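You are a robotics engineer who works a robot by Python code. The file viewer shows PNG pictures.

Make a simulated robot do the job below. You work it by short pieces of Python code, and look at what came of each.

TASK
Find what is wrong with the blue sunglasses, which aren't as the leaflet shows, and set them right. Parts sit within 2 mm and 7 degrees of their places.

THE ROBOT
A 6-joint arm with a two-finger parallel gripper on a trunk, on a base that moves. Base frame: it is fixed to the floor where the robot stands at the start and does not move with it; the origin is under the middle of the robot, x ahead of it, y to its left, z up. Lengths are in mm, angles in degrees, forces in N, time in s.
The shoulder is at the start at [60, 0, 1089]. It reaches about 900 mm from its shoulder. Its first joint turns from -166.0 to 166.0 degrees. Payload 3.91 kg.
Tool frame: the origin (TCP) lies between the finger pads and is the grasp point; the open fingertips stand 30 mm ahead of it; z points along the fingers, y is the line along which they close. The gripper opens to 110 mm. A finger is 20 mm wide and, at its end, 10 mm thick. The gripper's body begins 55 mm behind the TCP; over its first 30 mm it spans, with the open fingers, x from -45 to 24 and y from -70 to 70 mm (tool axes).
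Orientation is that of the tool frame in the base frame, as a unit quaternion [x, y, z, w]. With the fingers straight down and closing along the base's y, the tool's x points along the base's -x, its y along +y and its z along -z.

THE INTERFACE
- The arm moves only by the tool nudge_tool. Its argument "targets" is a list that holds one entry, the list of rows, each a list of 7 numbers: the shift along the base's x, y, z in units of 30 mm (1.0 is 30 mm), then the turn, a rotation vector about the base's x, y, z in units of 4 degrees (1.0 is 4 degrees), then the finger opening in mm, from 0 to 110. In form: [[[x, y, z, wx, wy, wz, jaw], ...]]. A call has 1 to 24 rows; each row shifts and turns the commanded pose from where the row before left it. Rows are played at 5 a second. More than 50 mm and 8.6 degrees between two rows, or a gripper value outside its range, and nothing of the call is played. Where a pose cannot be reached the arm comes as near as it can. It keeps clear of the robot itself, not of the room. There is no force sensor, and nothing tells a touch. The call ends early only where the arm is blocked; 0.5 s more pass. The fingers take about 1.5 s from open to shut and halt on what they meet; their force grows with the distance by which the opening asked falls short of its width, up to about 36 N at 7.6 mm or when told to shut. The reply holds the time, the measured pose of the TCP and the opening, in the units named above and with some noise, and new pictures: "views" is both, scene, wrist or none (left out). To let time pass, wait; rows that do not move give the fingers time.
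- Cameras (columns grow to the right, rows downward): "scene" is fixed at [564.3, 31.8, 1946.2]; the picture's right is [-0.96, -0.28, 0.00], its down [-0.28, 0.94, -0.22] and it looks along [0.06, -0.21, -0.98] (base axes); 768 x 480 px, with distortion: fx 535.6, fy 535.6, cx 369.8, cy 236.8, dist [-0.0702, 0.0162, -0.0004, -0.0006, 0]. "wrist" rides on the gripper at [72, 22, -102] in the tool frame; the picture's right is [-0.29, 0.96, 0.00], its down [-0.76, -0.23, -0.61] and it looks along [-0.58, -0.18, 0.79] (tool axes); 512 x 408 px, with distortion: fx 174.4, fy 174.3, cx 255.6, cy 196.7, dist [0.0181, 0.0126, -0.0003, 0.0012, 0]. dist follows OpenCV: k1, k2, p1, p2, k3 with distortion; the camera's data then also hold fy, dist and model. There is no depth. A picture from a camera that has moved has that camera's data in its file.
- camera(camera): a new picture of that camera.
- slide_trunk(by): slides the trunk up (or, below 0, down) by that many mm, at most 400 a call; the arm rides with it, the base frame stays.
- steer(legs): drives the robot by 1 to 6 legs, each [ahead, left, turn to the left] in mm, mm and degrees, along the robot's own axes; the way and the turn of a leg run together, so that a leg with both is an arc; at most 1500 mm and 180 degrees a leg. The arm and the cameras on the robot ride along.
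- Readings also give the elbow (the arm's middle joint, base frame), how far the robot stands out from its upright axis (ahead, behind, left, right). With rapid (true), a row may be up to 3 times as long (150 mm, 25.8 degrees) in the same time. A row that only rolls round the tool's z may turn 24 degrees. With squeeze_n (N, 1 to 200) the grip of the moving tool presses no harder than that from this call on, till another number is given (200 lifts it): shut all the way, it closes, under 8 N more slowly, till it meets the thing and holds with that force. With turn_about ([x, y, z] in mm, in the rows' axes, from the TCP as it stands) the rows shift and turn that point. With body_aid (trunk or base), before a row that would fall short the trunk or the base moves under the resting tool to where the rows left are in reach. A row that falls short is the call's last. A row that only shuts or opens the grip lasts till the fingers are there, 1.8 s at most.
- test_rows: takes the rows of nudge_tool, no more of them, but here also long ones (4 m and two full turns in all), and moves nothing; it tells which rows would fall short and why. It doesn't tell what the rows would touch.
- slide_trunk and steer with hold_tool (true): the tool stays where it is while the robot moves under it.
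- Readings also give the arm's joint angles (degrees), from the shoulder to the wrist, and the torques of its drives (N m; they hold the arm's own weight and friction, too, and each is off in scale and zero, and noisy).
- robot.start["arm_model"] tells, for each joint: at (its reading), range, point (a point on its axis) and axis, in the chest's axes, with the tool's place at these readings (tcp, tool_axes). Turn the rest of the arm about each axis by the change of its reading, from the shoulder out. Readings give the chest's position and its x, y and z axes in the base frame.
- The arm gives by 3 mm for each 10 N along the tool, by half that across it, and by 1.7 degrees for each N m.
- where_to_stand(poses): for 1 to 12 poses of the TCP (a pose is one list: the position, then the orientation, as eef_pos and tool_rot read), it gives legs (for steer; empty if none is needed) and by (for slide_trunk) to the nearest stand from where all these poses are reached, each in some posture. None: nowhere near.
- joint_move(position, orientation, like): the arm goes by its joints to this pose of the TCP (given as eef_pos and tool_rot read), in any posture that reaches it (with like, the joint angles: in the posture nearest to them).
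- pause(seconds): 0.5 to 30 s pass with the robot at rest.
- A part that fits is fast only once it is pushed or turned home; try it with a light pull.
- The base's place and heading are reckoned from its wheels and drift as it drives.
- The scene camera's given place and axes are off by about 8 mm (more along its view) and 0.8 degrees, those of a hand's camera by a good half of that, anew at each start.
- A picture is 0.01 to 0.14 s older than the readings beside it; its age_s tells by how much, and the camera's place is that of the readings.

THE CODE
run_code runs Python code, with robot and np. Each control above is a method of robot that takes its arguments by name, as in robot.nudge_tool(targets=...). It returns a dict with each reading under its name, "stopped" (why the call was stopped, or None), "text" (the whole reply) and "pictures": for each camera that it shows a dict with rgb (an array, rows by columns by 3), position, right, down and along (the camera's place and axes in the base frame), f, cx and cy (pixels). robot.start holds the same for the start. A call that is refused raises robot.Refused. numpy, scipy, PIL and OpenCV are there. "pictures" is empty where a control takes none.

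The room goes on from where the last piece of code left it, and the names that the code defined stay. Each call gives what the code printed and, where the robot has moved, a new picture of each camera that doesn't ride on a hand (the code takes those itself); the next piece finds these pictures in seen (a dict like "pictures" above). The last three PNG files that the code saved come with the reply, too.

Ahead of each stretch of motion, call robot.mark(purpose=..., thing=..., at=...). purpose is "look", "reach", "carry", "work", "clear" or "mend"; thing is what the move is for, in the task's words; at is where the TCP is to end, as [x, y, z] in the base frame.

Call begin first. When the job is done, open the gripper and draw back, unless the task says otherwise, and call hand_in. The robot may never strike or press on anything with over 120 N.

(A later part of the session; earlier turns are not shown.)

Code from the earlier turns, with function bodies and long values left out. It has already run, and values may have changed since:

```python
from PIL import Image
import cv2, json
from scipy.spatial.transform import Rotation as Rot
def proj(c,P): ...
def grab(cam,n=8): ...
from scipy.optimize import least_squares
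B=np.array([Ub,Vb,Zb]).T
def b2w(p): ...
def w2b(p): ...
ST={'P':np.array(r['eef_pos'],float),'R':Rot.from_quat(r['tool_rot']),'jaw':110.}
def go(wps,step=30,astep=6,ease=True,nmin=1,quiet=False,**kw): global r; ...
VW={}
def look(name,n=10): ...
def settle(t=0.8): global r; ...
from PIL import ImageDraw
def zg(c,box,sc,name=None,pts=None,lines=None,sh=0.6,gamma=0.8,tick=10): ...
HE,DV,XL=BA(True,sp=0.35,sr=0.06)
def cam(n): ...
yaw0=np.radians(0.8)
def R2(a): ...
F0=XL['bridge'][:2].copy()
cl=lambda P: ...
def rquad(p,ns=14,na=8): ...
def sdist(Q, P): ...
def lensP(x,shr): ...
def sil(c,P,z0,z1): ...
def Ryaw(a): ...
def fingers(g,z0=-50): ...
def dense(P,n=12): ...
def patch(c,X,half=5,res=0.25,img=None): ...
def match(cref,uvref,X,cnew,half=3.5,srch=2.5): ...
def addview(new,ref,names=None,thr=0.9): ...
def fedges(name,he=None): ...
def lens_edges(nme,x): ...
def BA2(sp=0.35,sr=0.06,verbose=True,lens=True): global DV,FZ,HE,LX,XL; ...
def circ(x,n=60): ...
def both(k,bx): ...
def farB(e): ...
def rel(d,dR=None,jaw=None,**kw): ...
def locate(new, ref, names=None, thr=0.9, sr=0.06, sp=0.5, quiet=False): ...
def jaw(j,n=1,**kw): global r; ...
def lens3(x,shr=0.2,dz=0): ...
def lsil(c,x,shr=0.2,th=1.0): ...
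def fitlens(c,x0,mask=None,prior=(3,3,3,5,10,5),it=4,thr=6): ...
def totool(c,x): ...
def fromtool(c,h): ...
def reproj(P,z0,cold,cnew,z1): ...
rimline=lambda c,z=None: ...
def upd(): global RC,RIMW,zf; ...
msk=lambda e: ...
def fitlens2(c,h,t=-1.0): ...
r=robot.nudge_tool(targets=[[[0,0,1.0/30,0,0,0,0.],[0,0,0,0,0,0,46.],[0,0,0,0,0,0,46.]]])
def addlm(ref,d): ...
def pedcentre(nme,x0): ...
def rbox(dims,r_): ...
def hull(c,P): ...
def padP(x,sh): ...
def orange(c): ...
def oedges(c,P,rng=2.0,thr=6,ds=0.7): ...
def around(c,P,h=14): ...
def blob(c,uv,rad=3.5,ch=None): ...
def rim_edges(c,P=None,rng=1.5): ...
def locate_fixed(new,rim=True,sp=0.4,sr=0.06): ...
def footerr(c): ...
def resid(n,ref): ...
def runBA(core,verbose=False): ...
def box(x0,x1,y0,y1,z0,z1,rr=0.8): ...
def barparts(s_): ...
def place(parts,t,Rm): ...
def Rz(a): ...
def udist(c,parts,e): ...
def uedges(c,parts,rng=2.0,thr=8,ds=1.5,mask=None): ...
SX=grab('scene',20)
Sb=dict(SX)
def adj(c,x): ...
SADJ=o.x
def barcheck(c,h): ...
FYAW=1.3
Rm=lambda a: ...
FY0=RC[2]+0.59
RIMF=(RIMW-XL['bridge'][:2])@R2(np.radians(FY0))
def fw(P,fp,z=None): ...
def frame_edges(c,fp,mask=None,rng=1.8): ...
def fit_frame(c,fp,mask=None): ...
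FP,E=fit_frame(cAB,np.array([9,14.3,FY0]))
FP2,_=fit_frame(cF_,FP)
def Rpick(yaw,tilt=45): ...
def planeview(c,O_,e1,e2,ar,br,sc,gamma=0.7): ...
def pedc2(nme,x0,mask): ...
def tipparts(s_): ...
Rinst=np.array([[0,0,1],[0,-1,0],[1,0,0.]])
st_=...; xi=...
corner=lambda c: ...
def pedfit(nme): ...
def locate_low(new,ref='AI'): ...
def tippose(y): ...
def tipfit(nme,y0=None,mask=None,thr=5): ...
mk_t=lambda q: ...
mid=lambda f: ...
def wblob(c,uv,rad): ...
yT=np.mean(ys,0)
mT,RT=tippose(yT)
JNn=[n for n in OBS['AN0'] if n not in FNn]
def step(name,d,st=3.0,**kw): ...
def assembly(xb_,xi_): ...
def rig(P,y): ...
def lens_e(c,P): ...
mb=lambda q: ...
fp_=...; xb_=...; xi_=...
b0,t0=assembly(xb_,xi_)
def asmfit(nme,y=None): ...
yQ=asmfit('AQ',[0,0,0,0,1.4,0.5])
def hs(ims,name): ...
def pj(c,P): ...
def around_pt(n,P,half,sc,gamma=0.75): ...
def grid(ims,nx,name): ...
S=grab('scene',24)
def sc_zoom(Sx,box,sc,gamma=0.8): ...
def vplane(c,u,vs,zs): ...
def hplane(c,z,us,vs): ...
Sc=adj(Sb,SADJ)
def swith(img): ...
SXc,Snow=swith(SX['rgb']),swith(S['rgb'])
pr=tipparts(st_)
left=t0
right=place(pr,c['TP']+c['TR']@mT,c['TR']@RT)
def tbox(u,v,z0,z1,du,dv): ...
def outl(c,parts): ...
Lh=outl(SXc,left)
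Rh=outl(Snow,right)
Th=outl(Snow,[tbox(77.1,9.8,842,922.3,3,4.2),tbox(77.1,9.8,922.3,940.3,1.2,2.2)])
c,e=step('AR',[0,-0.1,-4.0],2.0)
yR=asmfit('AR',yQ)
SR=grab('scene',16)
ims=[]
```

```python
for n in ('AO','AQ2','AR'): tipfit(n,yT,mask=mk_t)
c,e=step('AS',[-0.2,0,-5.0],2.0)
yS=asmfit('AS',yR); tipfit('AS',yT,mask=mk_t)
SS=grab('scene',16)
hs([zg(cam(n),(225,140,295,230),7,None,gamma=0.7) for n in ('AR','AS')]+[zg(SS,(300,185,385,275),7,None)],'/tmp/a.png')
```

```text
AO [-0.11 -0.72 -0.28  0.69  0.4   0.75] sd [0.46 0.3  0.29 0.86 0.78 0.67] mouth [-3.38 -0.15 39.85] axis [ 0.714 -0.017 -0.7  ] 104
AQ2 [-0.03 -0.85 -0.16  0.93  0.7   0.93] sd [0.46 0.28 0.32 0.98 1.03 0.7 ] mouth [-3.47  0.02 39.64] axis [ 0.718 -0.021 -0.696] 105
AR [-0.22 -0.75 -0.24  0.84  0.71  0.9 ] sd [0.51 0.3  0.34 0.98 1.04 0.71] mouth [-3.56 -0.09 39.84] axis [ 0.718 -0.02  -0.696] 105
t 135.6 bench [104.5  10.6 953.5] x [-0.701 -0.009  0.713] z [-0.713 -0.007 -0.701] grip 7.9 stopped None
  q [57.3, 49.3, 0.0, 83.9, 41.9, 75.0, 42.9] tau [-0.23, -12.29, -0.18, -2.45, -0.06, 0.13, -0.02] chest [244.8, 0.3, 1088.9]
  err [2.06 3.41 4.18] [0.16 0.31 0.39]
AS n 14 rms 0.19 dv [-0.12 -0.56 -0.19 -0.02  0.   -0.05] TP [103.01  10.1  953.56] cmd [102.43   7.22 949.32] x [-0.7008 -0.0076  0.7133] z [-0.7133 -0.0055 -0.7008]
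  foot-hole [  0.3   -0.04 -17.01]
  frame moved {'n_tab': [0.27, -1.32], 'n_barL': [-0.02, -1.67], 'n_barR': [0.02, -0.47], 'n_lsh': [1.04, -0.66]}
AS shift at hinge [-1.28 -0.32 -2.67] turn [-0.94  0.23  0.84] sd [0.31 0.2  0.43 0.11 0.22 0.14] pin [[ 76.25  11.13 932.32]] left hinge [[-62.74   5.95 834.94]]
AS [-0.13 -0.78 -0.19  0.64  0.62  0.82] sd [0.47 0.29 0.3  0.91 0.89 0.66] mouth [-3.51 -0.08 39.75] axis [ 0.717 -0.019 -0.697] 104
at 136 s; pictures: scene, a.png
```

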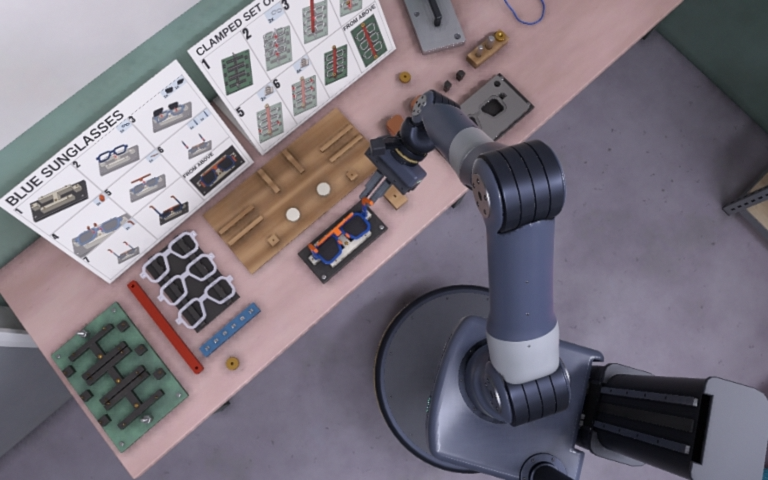

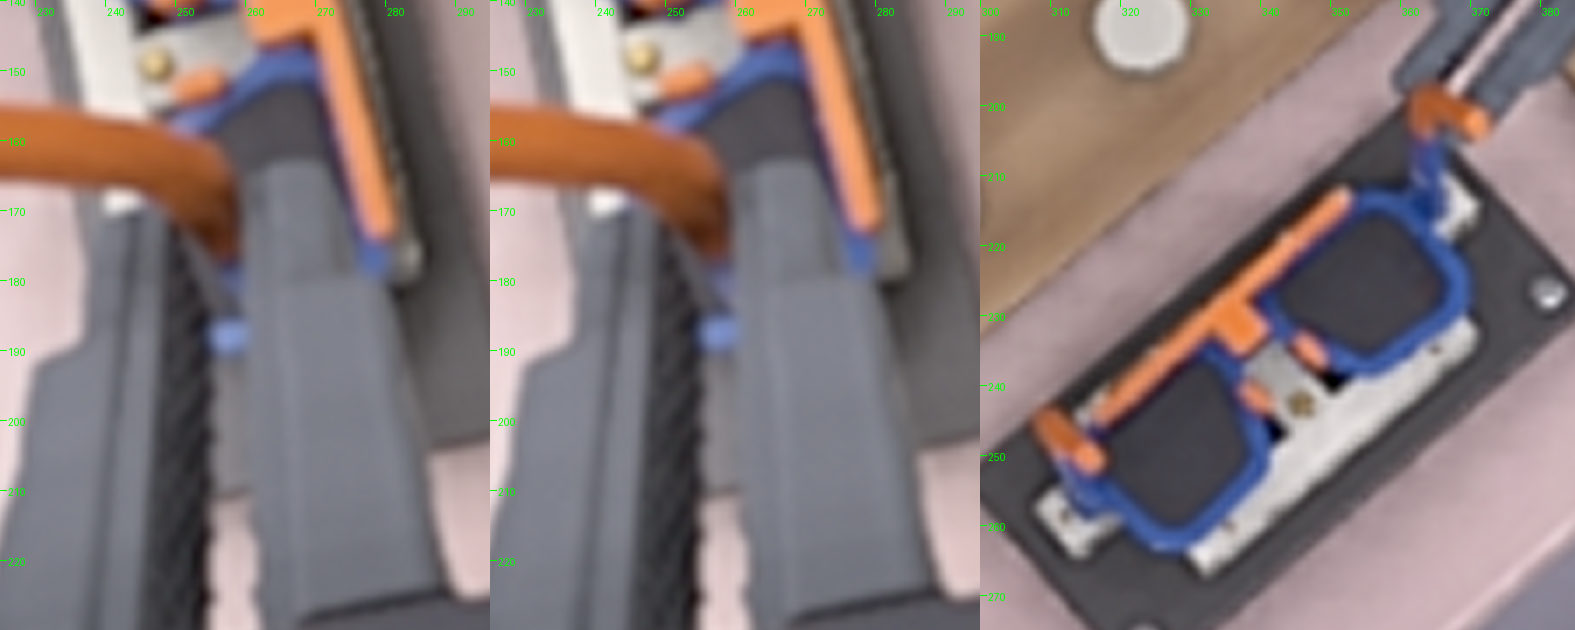

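```python
c,e=step('AT',[-0.8,-0.5,-5.0],2.0)
yT2=asmfit('AT',yS); tipfit('AT',yT,mask=mk_t)
ST_=grab('scene',16)
hs([zg(cam(n),(225,140,295,230),7,None,gamma=0.7) for n in ('AS','AT')]+[zg(ST_,(300,185,385,275),7,None)],'/tmp/a.png')
ims=[]
for n in ('AO','AS','AT'):
    im=hplane(cam(n),837.6,np.arange(-90,100,1/6),np.arange(40,-40,-1/6)); d=ImageDraw.Draw(im)
    for u_ in range(-80,100,20): d.line([((u_+90)*6,0),((u_+90)*6,480)],fill=(0,255,0)); d.text(((u_+90)*6+2,2),str(u_))
    ims.append(im)
grid(ims,1,'/tmp/c.png')
```

```text
t 137.3 bench [103.3   8.4 950.8] x [-0.696 -0.008  0.718] z [-0.718 -0.001 -0.696] grip 7.9 stopped None
  q [57.4, 49.7, 0.0, 84.0, 42.4, 74.9, 42.3] tau [-0.85, -9.06, -0.06, -0.97, -1.14, -0.94, -0.03] chest [243.6, -1.2, 1088.4]
  err [1.69 1.64 6.48] [0.38 0.68 0.08]
AT n 14 rms 0.19 dv [-0.12 -0.23  0.   -0.01 -0.   -0.02] TP [102.71   9.5  951.09] cmd [101.63   6.72 944.32] x [-0.696  -0.0092  0.718 ] z [-0.718  -0.0011 -0.6961]
  foot-hole [ -0.2   -0.46 -19.32]
  frame moved {'n_tab': [0.27, -1.16], 'n_barL': [0.03, -1.56], 'n_barR': [-0.08, -0.53], 'n_lsh': [1.06, -0.81]}
AT shift at hinge [-1.53 -0.17 -2.96] turn [-1.    0.2   0.99] sd [0.3  0.2  0.45 0.11 0.23 0.14] pin [[ 75.95  11.39 932.02]] left hinge [[-62.98   5.75 834.57]]
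AT [-0.11 -0.77 -0.24  0.86  0.64  0.83] sd [0.47 0.31 0.35 1.   1.09 0.73] mouth [-3.46 -0.09 39.77] axis [ 0.717 -0.019 -0.697] 105
at 137 s; pictures: scene, a.png, c.png
```

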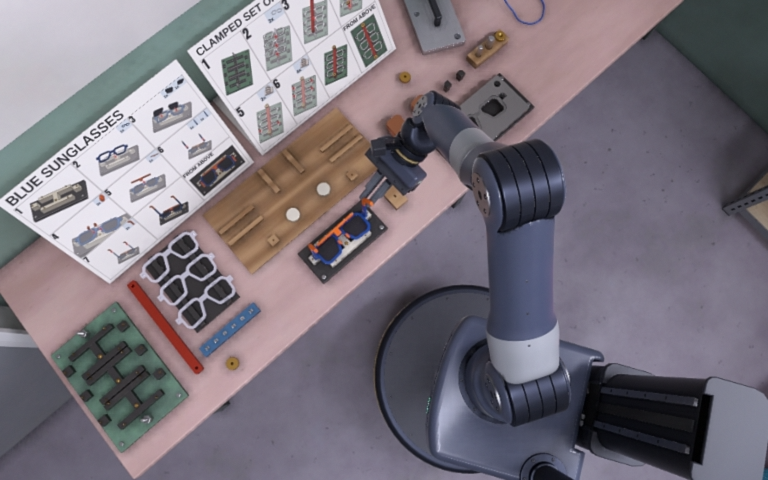

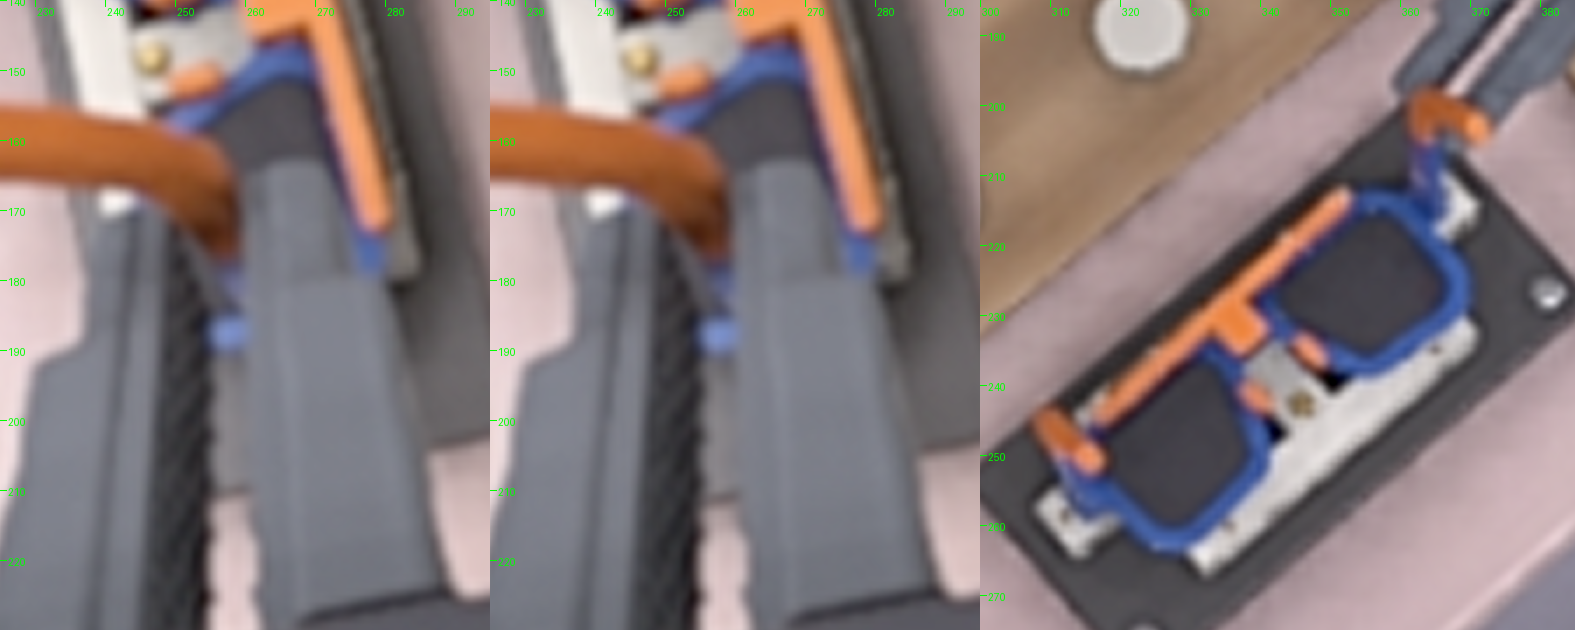

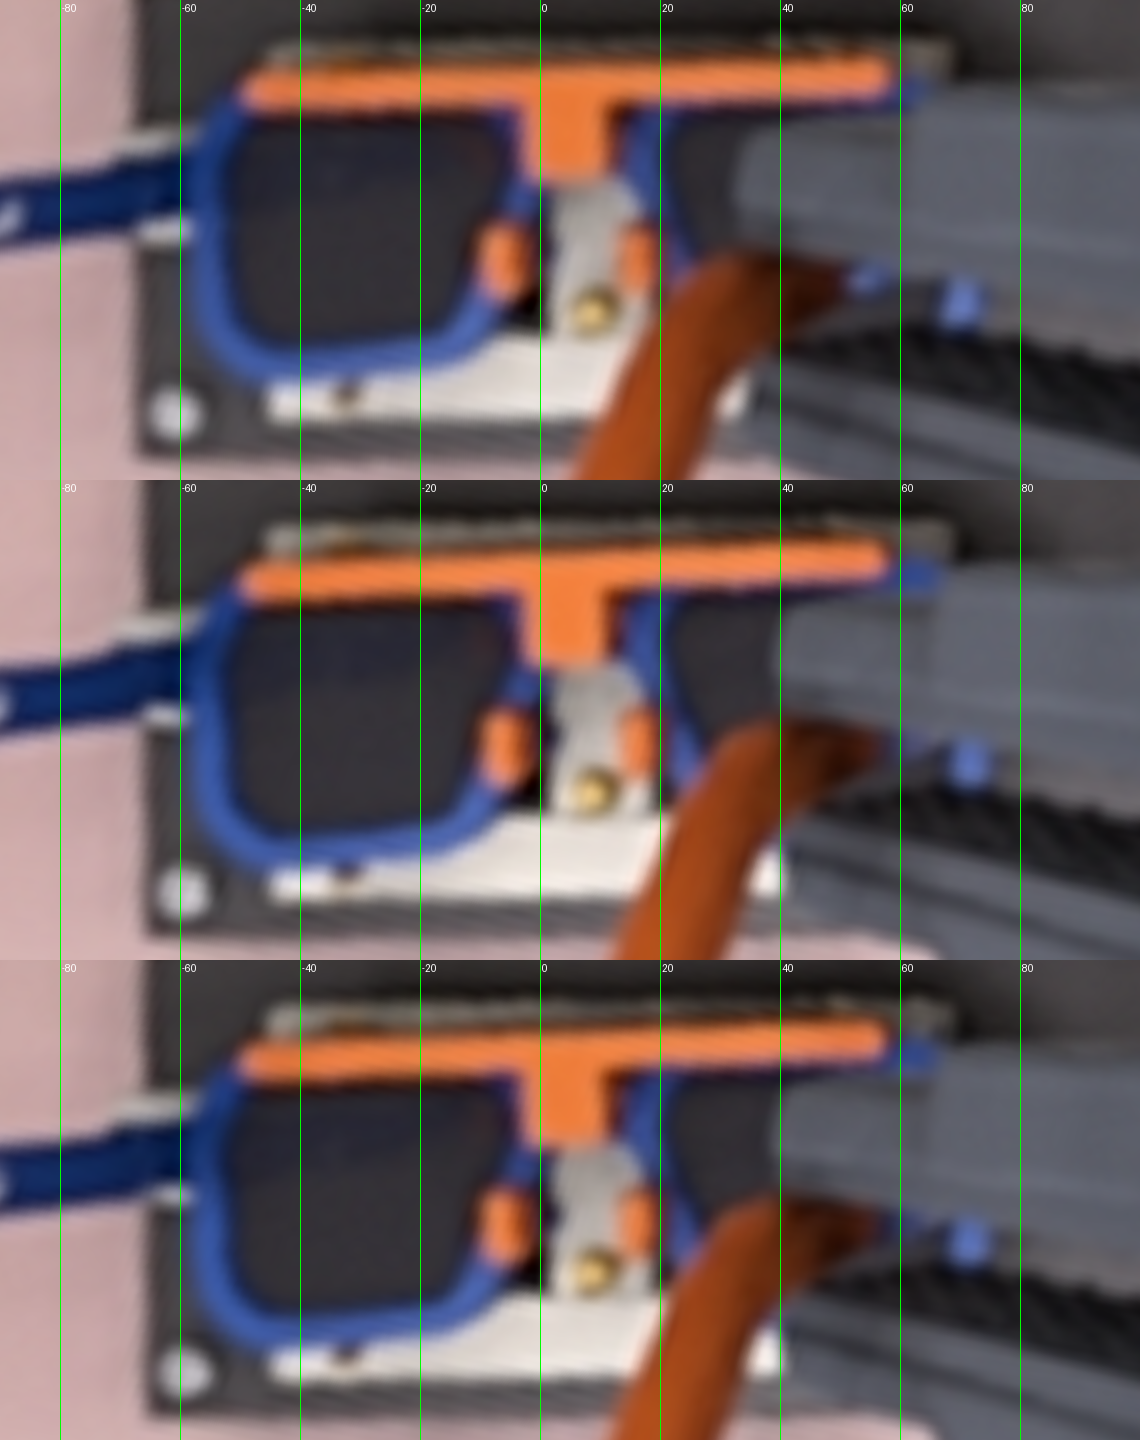

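```python
c,e=step('AU',[-0.4,-0.2,-4.0],2.0)
yU=asmfit('AU',yT2); tipfit('AU',yT,mask=mk_t)
SU=grab('scene',16)
hs([zg(cam(n),(225,140,295,230),7,None,gamma=0.7) for n in ('AT','AU')]+[zg(SU,(300,185,385,275),7,None)],'/tmp/a.png')
```

```text
t 138.6 bench [103.3   9.3 949.3] x [-0.689 -0.009  0.725] z [-0.725 -0.001 -0.689] grip 7.6 stopped None
  q [57.6, 50.1, 0.0, 83.8, 42.7, 75.1, 42.0] tau [-0.71, -6.28, 0.02, 0.0, -2.23, -2.64, 0.0] chest [243.2, -0.9, 1088.5]
  err [2.09 2.78 8.98] [0.4  1.25 0.08]
AU n 14 rms 0.22 dv [-0.47 -0.62  0.16 -0.01  0.03 -0.02] TP [102.85   9.74 949.97] cmd [101.23   6.52 940.32] x [-0.6891 -0.0094  0.7246] z [-0.7246  0.0001 -0.6891]
  foot-hole [ -0.35  -0.17 -20.19]
  frame moved {'n_tab': [0.33, -0.95], 'n_barL': [-0.02, -1.44], 'n_barR': [-0.21, -0.46], 'n_lsh': [1.01, -0.61]}
AU shift at hinge [-1.77 -0.19 -3.01] turn [-0.98  0.23  0.91] sd [0.32 0.2  0.43 0.11 0.23 0.13] pin [[ 75.76  11.34 931.98]] left hinge [[-63.22   5.9  834.59]]
AU [ 0.11 -0.81 -0.06  1.22  2.47  1.2 ] sd [0.45 0.25 0.28 0.88 0.83 0.59] mouth [-3.78  0.07 39.12] axis [ 0.739 -0.026 -0.673] 106
at 139 s; pictures: scene, a.png
```

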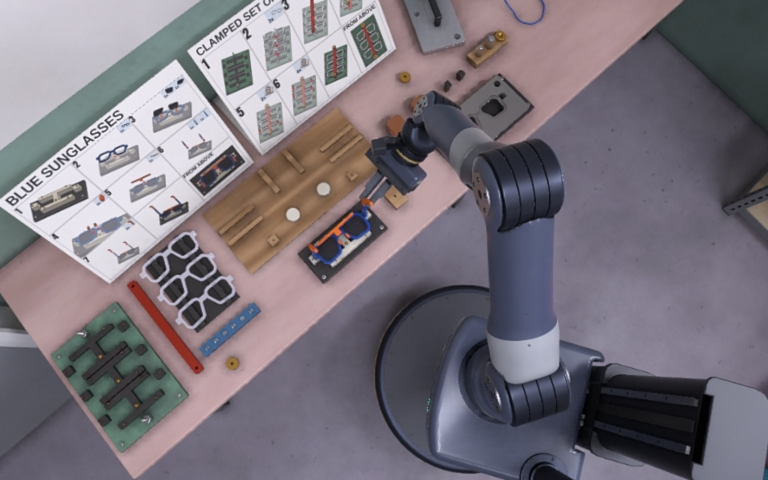

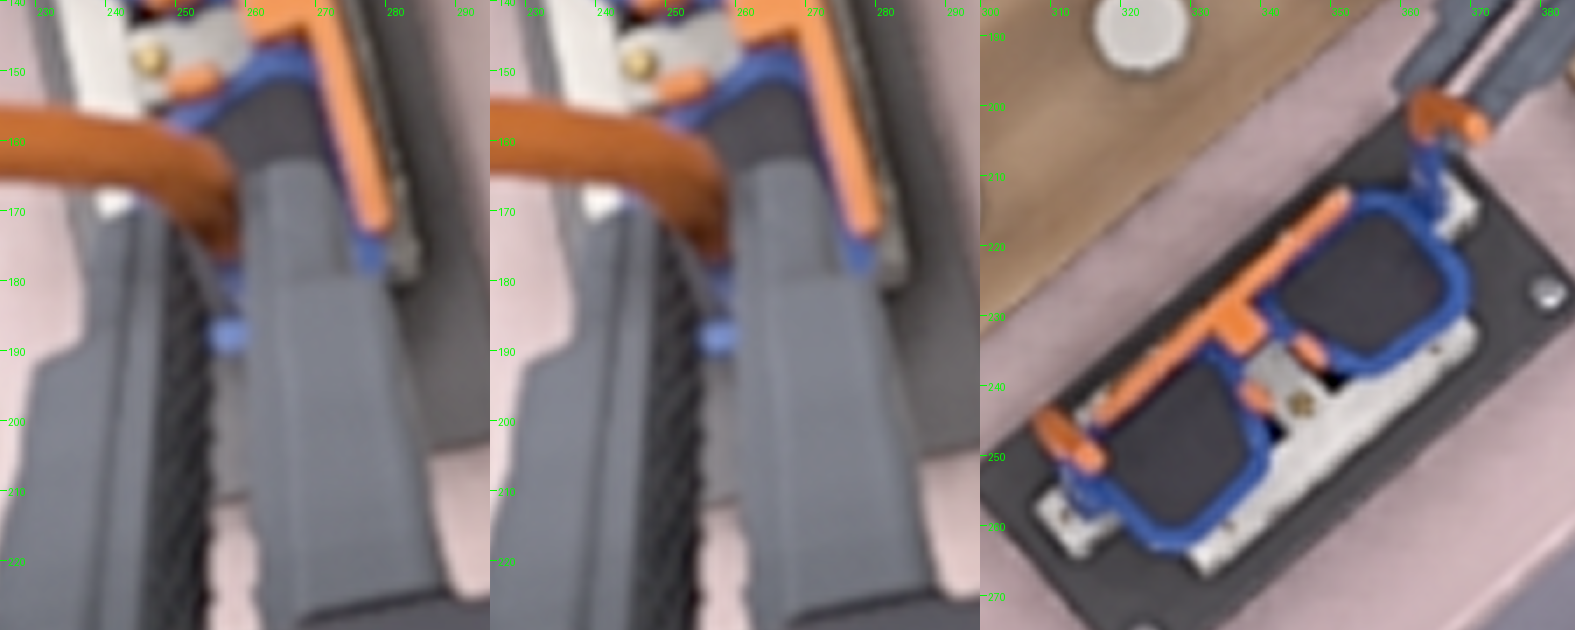

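```python
P0_=w2b(ST['P'])
robot.mark(purpose='clear',thing='right temple tip',at=b2w(P0_+np.array([62,0,30.])).tolist())
rel([0.8,0.4,7.0],step=3.5,quiet=True)
jaw(22,2)
c=look('AV',8); c=locate('AV','AN0',names=JNn)
print(r['stopped'])
if r['gripper'] if 'gripper' in r else True: pass
print({k:v for k,v in r.items() if k not in('pictures','text')})
zg(cam('AV'),(195,120,305,230),8,'/tmp/a.png',gamma=0.7)
yV=asmfit('AV',yU)
```

```text
t 140.2 bench [102.9   9.6 948.1] x [-0.704  0.003  0.71 ] z [-0.71  -0.004 -0.704] grip 22.0 stopped None
  q [57.2, 49.7, 0.0, 84.2, 42.0, 74.2, 43.1] tau [-0.3, -14.25, 0.09, -3.0, 0.5, 0.8, 0.05] chest [245.2, -0.4, 1088.9]
AV n 14 rms 0.3 dv [-0.15 -0.43  0.26 -0.    0.02 -0.08] TP [102.16   9.9  948.73] cmd [102.03   6.92 947.32] x [-0.704   0.0036  0.7102] z [-0.7102 -0.0036 -0.704 ]
None
{'stopped': None, 'time_s': 140.2, 'eef_pos': [643.4, -279.1, 948.1], 'tool_rot': [0.809, 0.445, 0.336, -0.188], 'grip_width': 22.0, 'joint angles': [57.2, 49.7, 0.0, 84.2, 42.0, 74.2, 43.1], 'joint torques': [-0.3, -14.25, 0.09, -3.0, 0.5, 0.8, 0.05], 'elbow': [445.9, -218.6, 1347.4], "joints allow a turn about the tool's z of": [130.0, -210.0], 'trunk travel left (down, up)': [-529.0, 61.0], 'robot x, y, heading': [244.7, 0.8, 0.2], 'stands out': [433.0, 296.0, 296.0, 458.0], 'chest position': [245.2, -0.4, 1088.9], 'chest axes': [[1.0, 0.0041, -0.0004], [-0.0041, 1.0, 0.0006], [0.0004, -0.0006, 1.0]]}
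AV shift at hinge [-1.02 -0.28 -2.21] turn [-0.9   0.24  0.8 ] sd [0.33 0.26 0.53 0.12 0.25 0.17] pin [[ 76.53  11.12 932.78]] left hinge [[-62.48   6.08 835.4 ]]
at 140 s; pictures: scene, a.png
```

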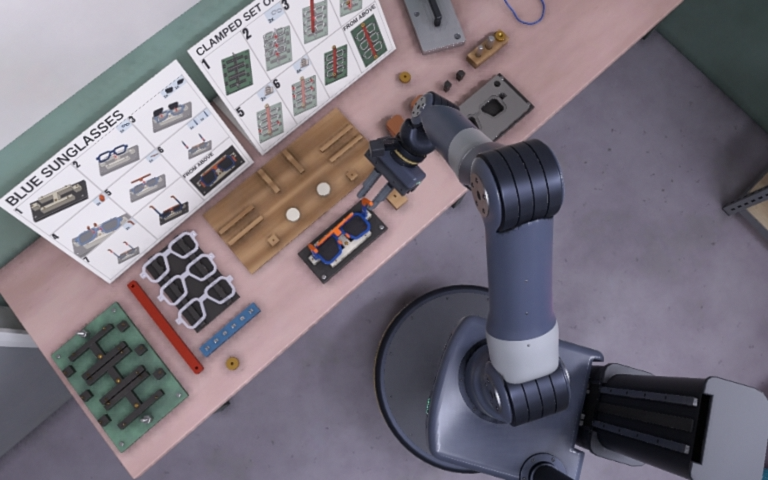

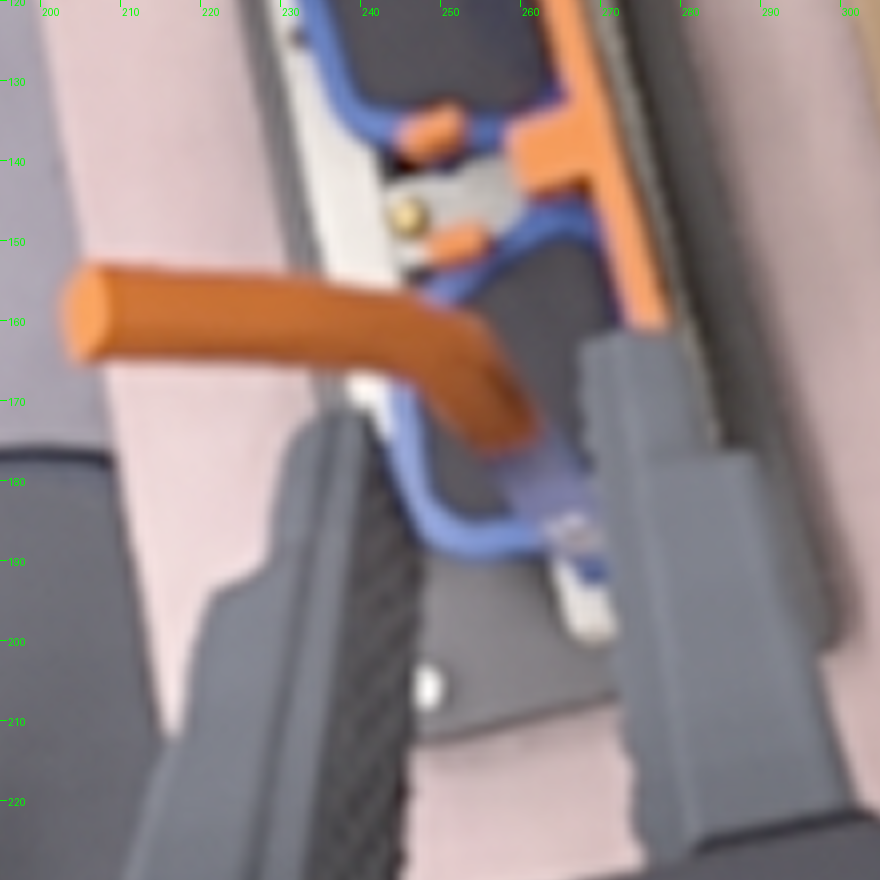

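```python
Pe=w2b(ST['P'])+np.array([75,0,15.])
robot.mark(purpose='clear',thing='right temple tip',at=b2w(Pe).tolist())
go([(Pe,None,45)],step=18)
settle(0.5)
c=look('AW',16); c=locate('AW','AN0',names=JNn,sp=0.8,sr=0.15,thr=0.8)
Image.fromarray(cv2.resize(c['rgb'],None,fx=2.5,fy=2.5,interpolation=cv2.INTER_CUBIC)).save('/tmp/a.png')
q=proj(c,[50,10,900])[0]; print(q)
zg(c,(185,0,315,165),7,'/tmp/b.png',gamma=0.75)
SW=grab('scene',24)
hs([sc_zoom(SX,(300,185,385,275),9),sc_zoom(SW,(300,185,385,275),9)],'/tmp/c.png')
```

```text
t 142.8 bench [177.2  11.5 964.7] x [-0.704 -0.003  0.71 ] z [-0.71  -0.01  -0.704] grip 44.5 stopped None
  q [64.6, 51.8, 0.0, 75.8, 37.1, 82.7, 42.5] tau [-0.46, -15.04, -0.11, -3.3, 0.55, 0.83, 0.03] chest [245.1, -0.5, 1089.0]
  err [0.14 4.58 2.38] [-0.21  0.05  0.2 ]
t 143.3 bench [177.3  11.6 964.8] x [-0.704 -0.003  0.71 ] z [-0.71  -0.01  -0.704] grip 44.5 stopped None
  q [64.6, 51.8, 0.0, 75.8, 37.1, 82.7, 42.5] tau [-0.34, -14.54, -0.14, -3.48, 0.55, 0.91, -0.01] chest [245.0, -0.6, 1089.0]
  err [0.22 4.64 2.48] [-0.21  0.05  0.2 ]
AW n 11 rms 0.29 dv [-0.08 -1.01  0.02 -0.02  0.03 -0.11] TP [176.04  10.47 964.54] cmd [177.03   6.92 962.32] x [-0.7036 -0.0014  0.7106] z [-0.7106 -0.0069 -0.7036]
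[247.63688042 102.18695392]
at 143 s; pictures: scene, a.png, b.png, c.png
```

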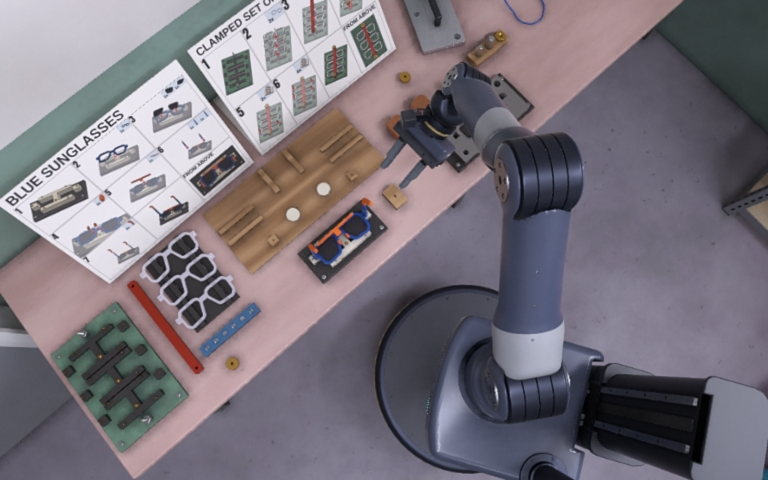

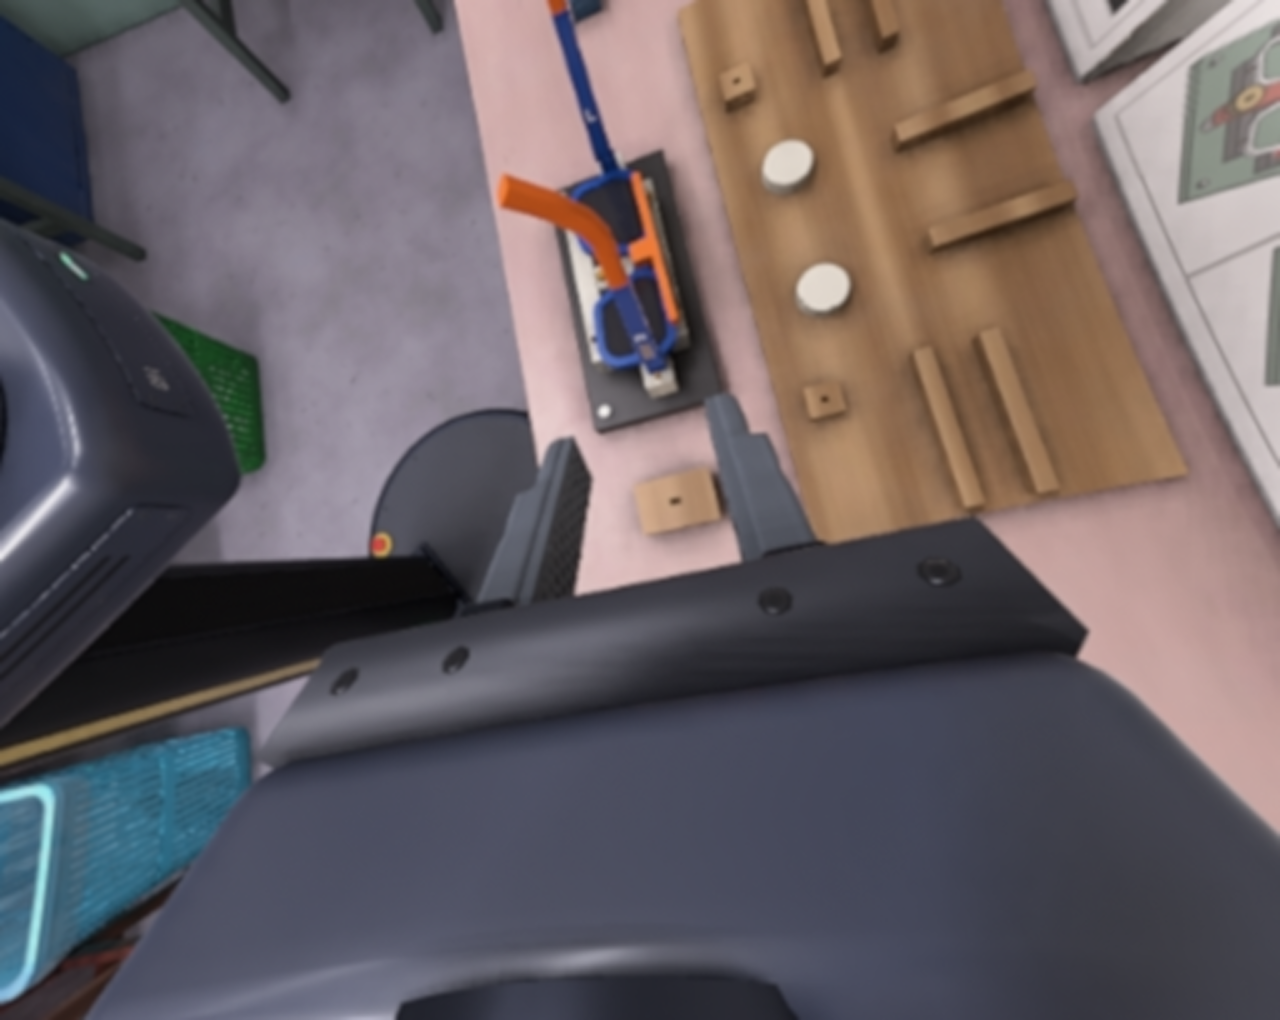

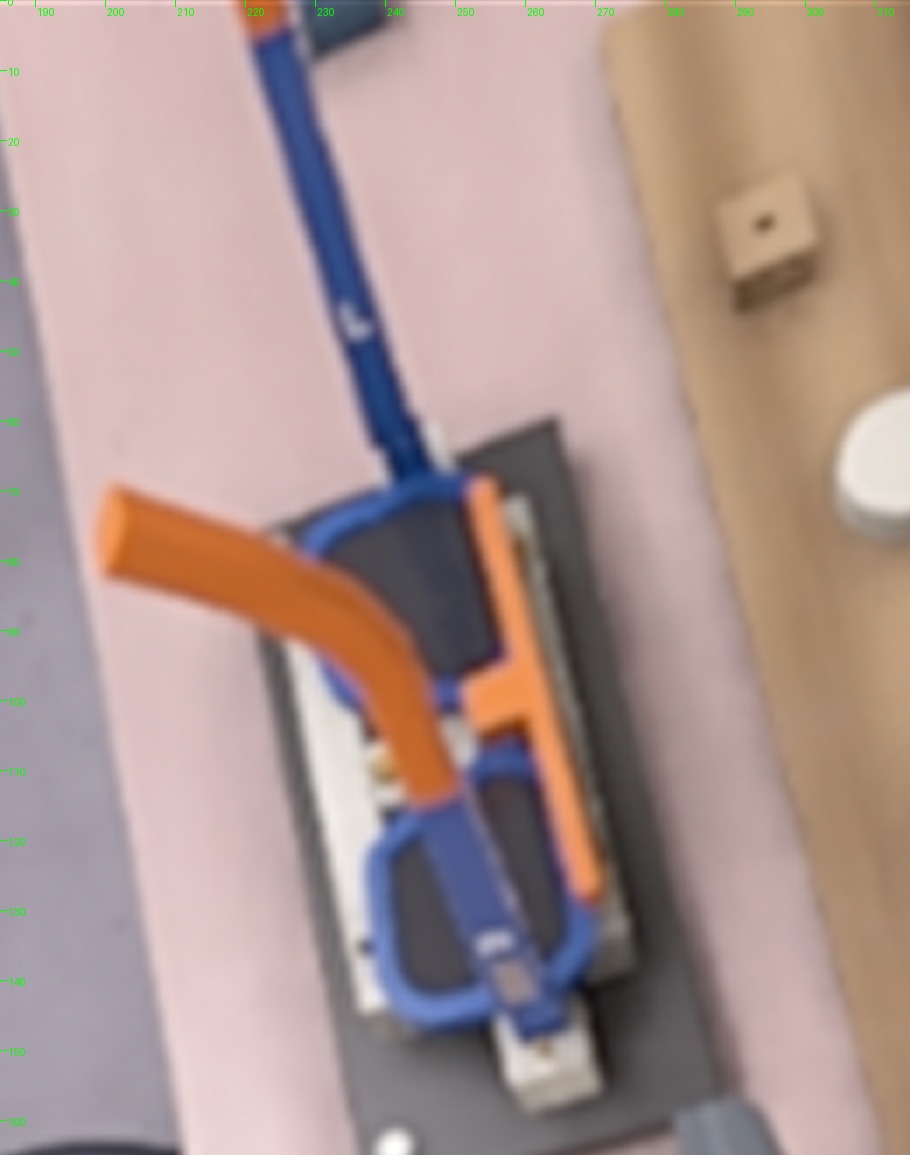

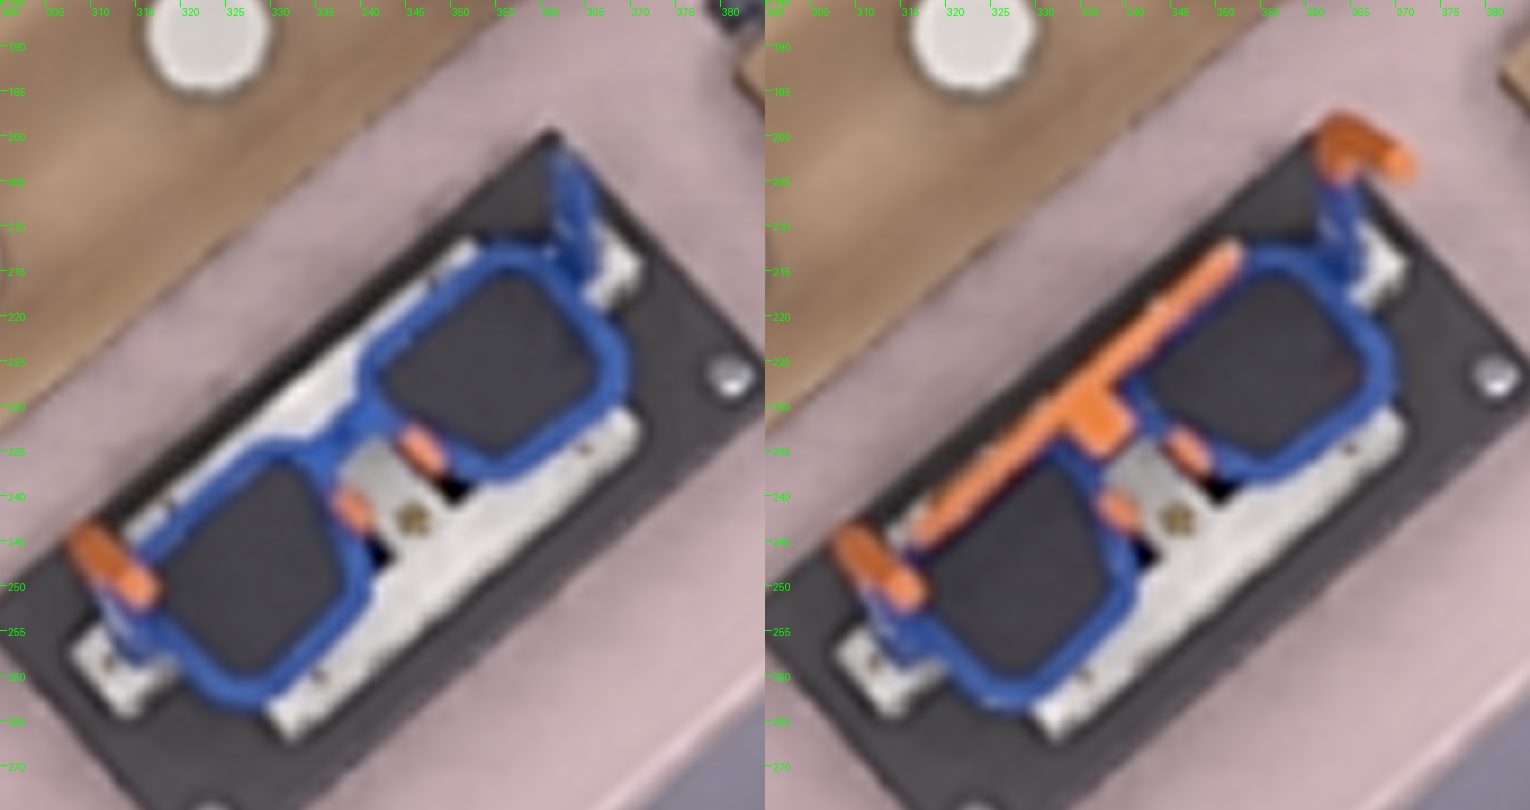

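```python
print(FP,FP2,fp_,FY0,F0,yaw0,FYAW)
print({n:np.round(XL[n],2).tolist() for n in XL})
print(RIMF.shape,RIMF.min(0),RIMF.max(0))
```

```text
[ 8.84999856 14.57486949  0.56321349] [ 8.49113916 15.16573933  0.23959698] [ 8.25047592 15.9226785   0.05890271] 1.2798589654723358 [ 7.99936075 14.85290063] 0.013962634015954637 1.3
{'bhBL': [145.69, 26.66, 815.89], 'bhFL': [146.29, -23.04, 815.95], 'blkBL': [-75.06, 16.6, 832.91], 'blkBR': [90.82, 18.97, 832.75], 'blkFL': [-74.99, -0.8, 832.72], 'blkFR': [90.8, 0.87, 832.7], 'brass': [7.93, -12.71, 836.07], 'bridge': [7.8, 14.19, 837.66], 'h2B': [-98.2, 112.0, 816.16], 'h2F': [-97.84, 92.17, 816.24], 'h2hole': [-108.15, 102.01, 816.27], 'hFL': [111.86, 93.61, 816.17], 'hFR': [131.95, 94.23, 816.26], 'hhole': [121.95, 103.94, 816.22], 'lcorner': [-6.7, 18.13, 837.71], 'padhole': [-2.85, -3.08, 837.66], 'ped': [-38.16, 119.47, 816.28], 'pedR': [51.85, 120.05, 816.37], 'pin': [77.45, 9.39, 940.32], 'pin2': [77.12, 9.76, 940.33], 'plBL': [-86.74, 44.18, 811.71], 'plBR': [101.15, 46.08, 811.72], 'plFR': [101.95, -41.82, 811.73], 'r1b': [106.45, 166.81, 816.42], 'r1f': [106.65, 156.79, 816.38], 'r2b': [106.24, 200.53, 816.45], 'r2f': [106.47, 190.75, 816.38], 'railLB': [-48.67, 32.31, 832.85], 'railRB': [64.13, 33.42, 832.86], 'restL': [36.48, 183.07, 816.67], 'restR': [48.11, 183.28, 816.65], 'screwL': [-75.44, -34.58, 815.85], 'screwR': [92.04, -32.44, 815.93], 'm_rimc': [67.98, -18.27, 835.6], 'm_rimn': [28.06, -16.04, 835.6], 'm_brass': [10.29, -12.89, 833.9], 'm_lrim': [-14.0, -16.81, 835.6], 'm_pin': [50.56, -26.01, 832.5], 'm_rail': [63.8, -27.97, 830.8], 'p_rest1': [-23.96, 183.23, 814.5], 'p_rest2': [-35.36, 183.03, 814.5], 'p_rail1': [-93.5, 164.3, 814.5], 'p_rail2': [-92.89, 196.41, 814.5], 'p_pin': [-34.32, 28.91,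 833.0], 'p_rim': [-53.84, 12.32, 835.94], 'p_rimo': [-48.28, 26.09, 835.94], 't_bridge': [8.13, 14.05, 835.94], 't_rimA': [19.77, 17.28, 835.94], 't_rimB': [30.95, -16.0, 835.94], 't_rimC': [67.2, -15.99, 835.94], 't_rimD': [67.17, 16.81, 835.94], 't_brass': [8.57, -12.47, 833.0], 't_screw': [92.48, -32.41, 814.2], 't_hhole': [122.36, 104.02, 814.3], 't_screwL': [-75.12, -33.89, 814.0], 't_rail': [-47.28, -30.76, 831.0], 't_railR': [63.82, -29.06, 831.0], 't_blk': [90.21, 17.66, 831.0], 't_ped': [-41.62, 136.77, 814.1], 't_plBR': [101.0, 44.59, 810.5], 't_rest': [39.41, 186.07, 814.5], 'x_rail': [64.79, -30.12, 831.0], 'x_mould': [307.71, -49.99, 810.5], 'x_mscrew': [321.88, -36.93, 814.4], 'x_brass': [50.03, -25.67, 833.0], 'x_mould2': [307.52, 62.46, 810.5], 'x_pin': [85.99, 9.79, 833.0], 'y_hBL': [146.5, 26.94, 814.35], 'y_mscrew2': [321.16, 52.06, 814.4], 'y_mhole': [348.28, -29.83, 830.0], 'y_rimc': [69.3, -2.9, 835.96], 'b_rimA': [69.79, -12.14, 835.96], 'b_rimB': [32.73, -16.8, 835.96], 'b_rimC': [20.96, 14.96, 835.96], 'b_rimD': [70.94, 16.19, 835.96], 'b_rimL': [-12.49, -17.13, 835.96], 'b_rimL2': [-50.77, -17.65, 835.96], 'b_brass': [8.73, -12.88, 833.5], 'b_pin': [50.74, -26.25, 834.0], 'b_rail': [64.35, -29.98, 831.0], 'b_railL': [-47.4, -30.45, 831.0], 'b_screwL': [-74.68, -33.96, 814.4], 'b_ped': [37.17, 123.79, 814.3], 'b_ped2': [-51.93, 125.58, 814.3], 'b_rest': [47.82, 182.1, 815.5], 'b_plFL': [-83.9, -43.81, 810.5], 'n_ped': [-52.8, 122.72, 816.3], 'n_ped2': [-42.8, 105.43, 816.3], 'n_pedR': [36.7, 124.12, 816.3], 'n_pedR2': [47.1, 105.11, 816.3], 'n_hhole': [121.83, 103.71, 816.2], 'n_h2hole': [-108.77, 101.76, 816.2], 'n_screwL': [-76.26, -34.25, 816.0], 'n_plBL': [-86.24, 44.4, 811.5], 'n_plBR': [101.8, 47.68, 811.5], 'n_rail1': [-93.14, 158.94, 816.2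], 'n_rail2': [-93.99, 191.51, 816.2], 'n_rest': [-27.1, 183.87, 816.2], 'n_rest2': [42.71, 184.1, 816.2], 'n_tray': [-189.71, 77.48, 807.0], 'n_nut': [-340.22, -46.9, 815.0], 'n_tab': [8.59, 13.22, 845.0], 'n_barL': [-43.57, 24.0, 845.0], 'n_barR': [58.31, 27.15, 845.0], 'n_lsh': [-60.49, 9.02, 922.3], 'n_ltip': [-61.36, -12.22, 981.0]}
(88, 2) [ 11.95143828 -34.06727243] [61.5392267  7.8578494]
at 143 s; pictures: none, as the robot has not moved
```

```python
cV_,cW_=cam('AV'),cam('AW')
def rtip(y): return place(pr,y[:3],Rot.from_rotvec(np.radians(y[3:])).as_matrix()@Rinst)
y=np.array([77,10.5,921.5,0.1,0.1,1.0])
for it in range(4):
    es=[uedges(c_,rtip(y),2.5 if it==0 else 1.3,thr=6,ds=0.8) for c_ in (cV_,cW_)]
    o=least_squares(lambda y:np.r_[udist(cV_,rtip(y),es[0])/.4,udist(cW_,rtip(y),es[1])/.4],y,loss='soft_l1'); y=o.x
print('right tip',y.round(2),np.sqrt(np.diag(np.linalg.inv(o.jac.T@o.jac))).round(2),'rms',np.std(o.fun)*.4,'| left twin',xi,xi_)
yRT=y
ims=[]
for n,u_,vs in (('AW',80.0,np.arange(-30,30,1/7)),('AW',-58.5,np.arange(-30,30,1/7)),('AO',-58.5,np.arange(-30,30,1/7))):
    im=vplane(cam(n),u_,vs,np.arange(975,820,-1/7)); d=ImageDraw.Draw(im)
    for z_ in range(820,976,10): d.line([(0,(975-z_)*7),(420,(975-z_)*7)],fill=(0,255,0)); d.text((2,(975-z_)*7),str(z_))
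    d.line([(40*7,0),(40*7,1200)],fill=(0,255,0))
    ims.append(im)
hs(ims,'/tmp/a.png')
ims=[]
for n in ('AO','AV','AW'):
    im=hplane(cam(n),837.6,np.arange(-90,100,1/6),np.arange(40,-40,-1/6)); d=ImageDraw.Draw(im)
    for u_ in range(-80,100,20): d.line([((u_+90)*6,0),((u_+90)*6,480)],fill=(0,255,0)); d.text(((u_+90)*6+2,2),str(u_))
    for v_ in (-20,0,20): d.line([(0,(40-v_)*6),(1140,(40-v_)*6)],fill=(0,255,0))
    ims.append(im)
grid(ims,1,'/tmp/c.png')
```

```text
right tip [ 77.74   9.79 922.55   0.14  -0.9    1.34] [0.12 0.09 0.11 0.12 0.24 0.51] rms 0.35651093964213465 | left twin [-61.4692347    8.12182303 922.10284982] [-63.34939979   8.47495439 922.89162617   0.79407847]
at 143 s; pictures: a.png, c.png
```

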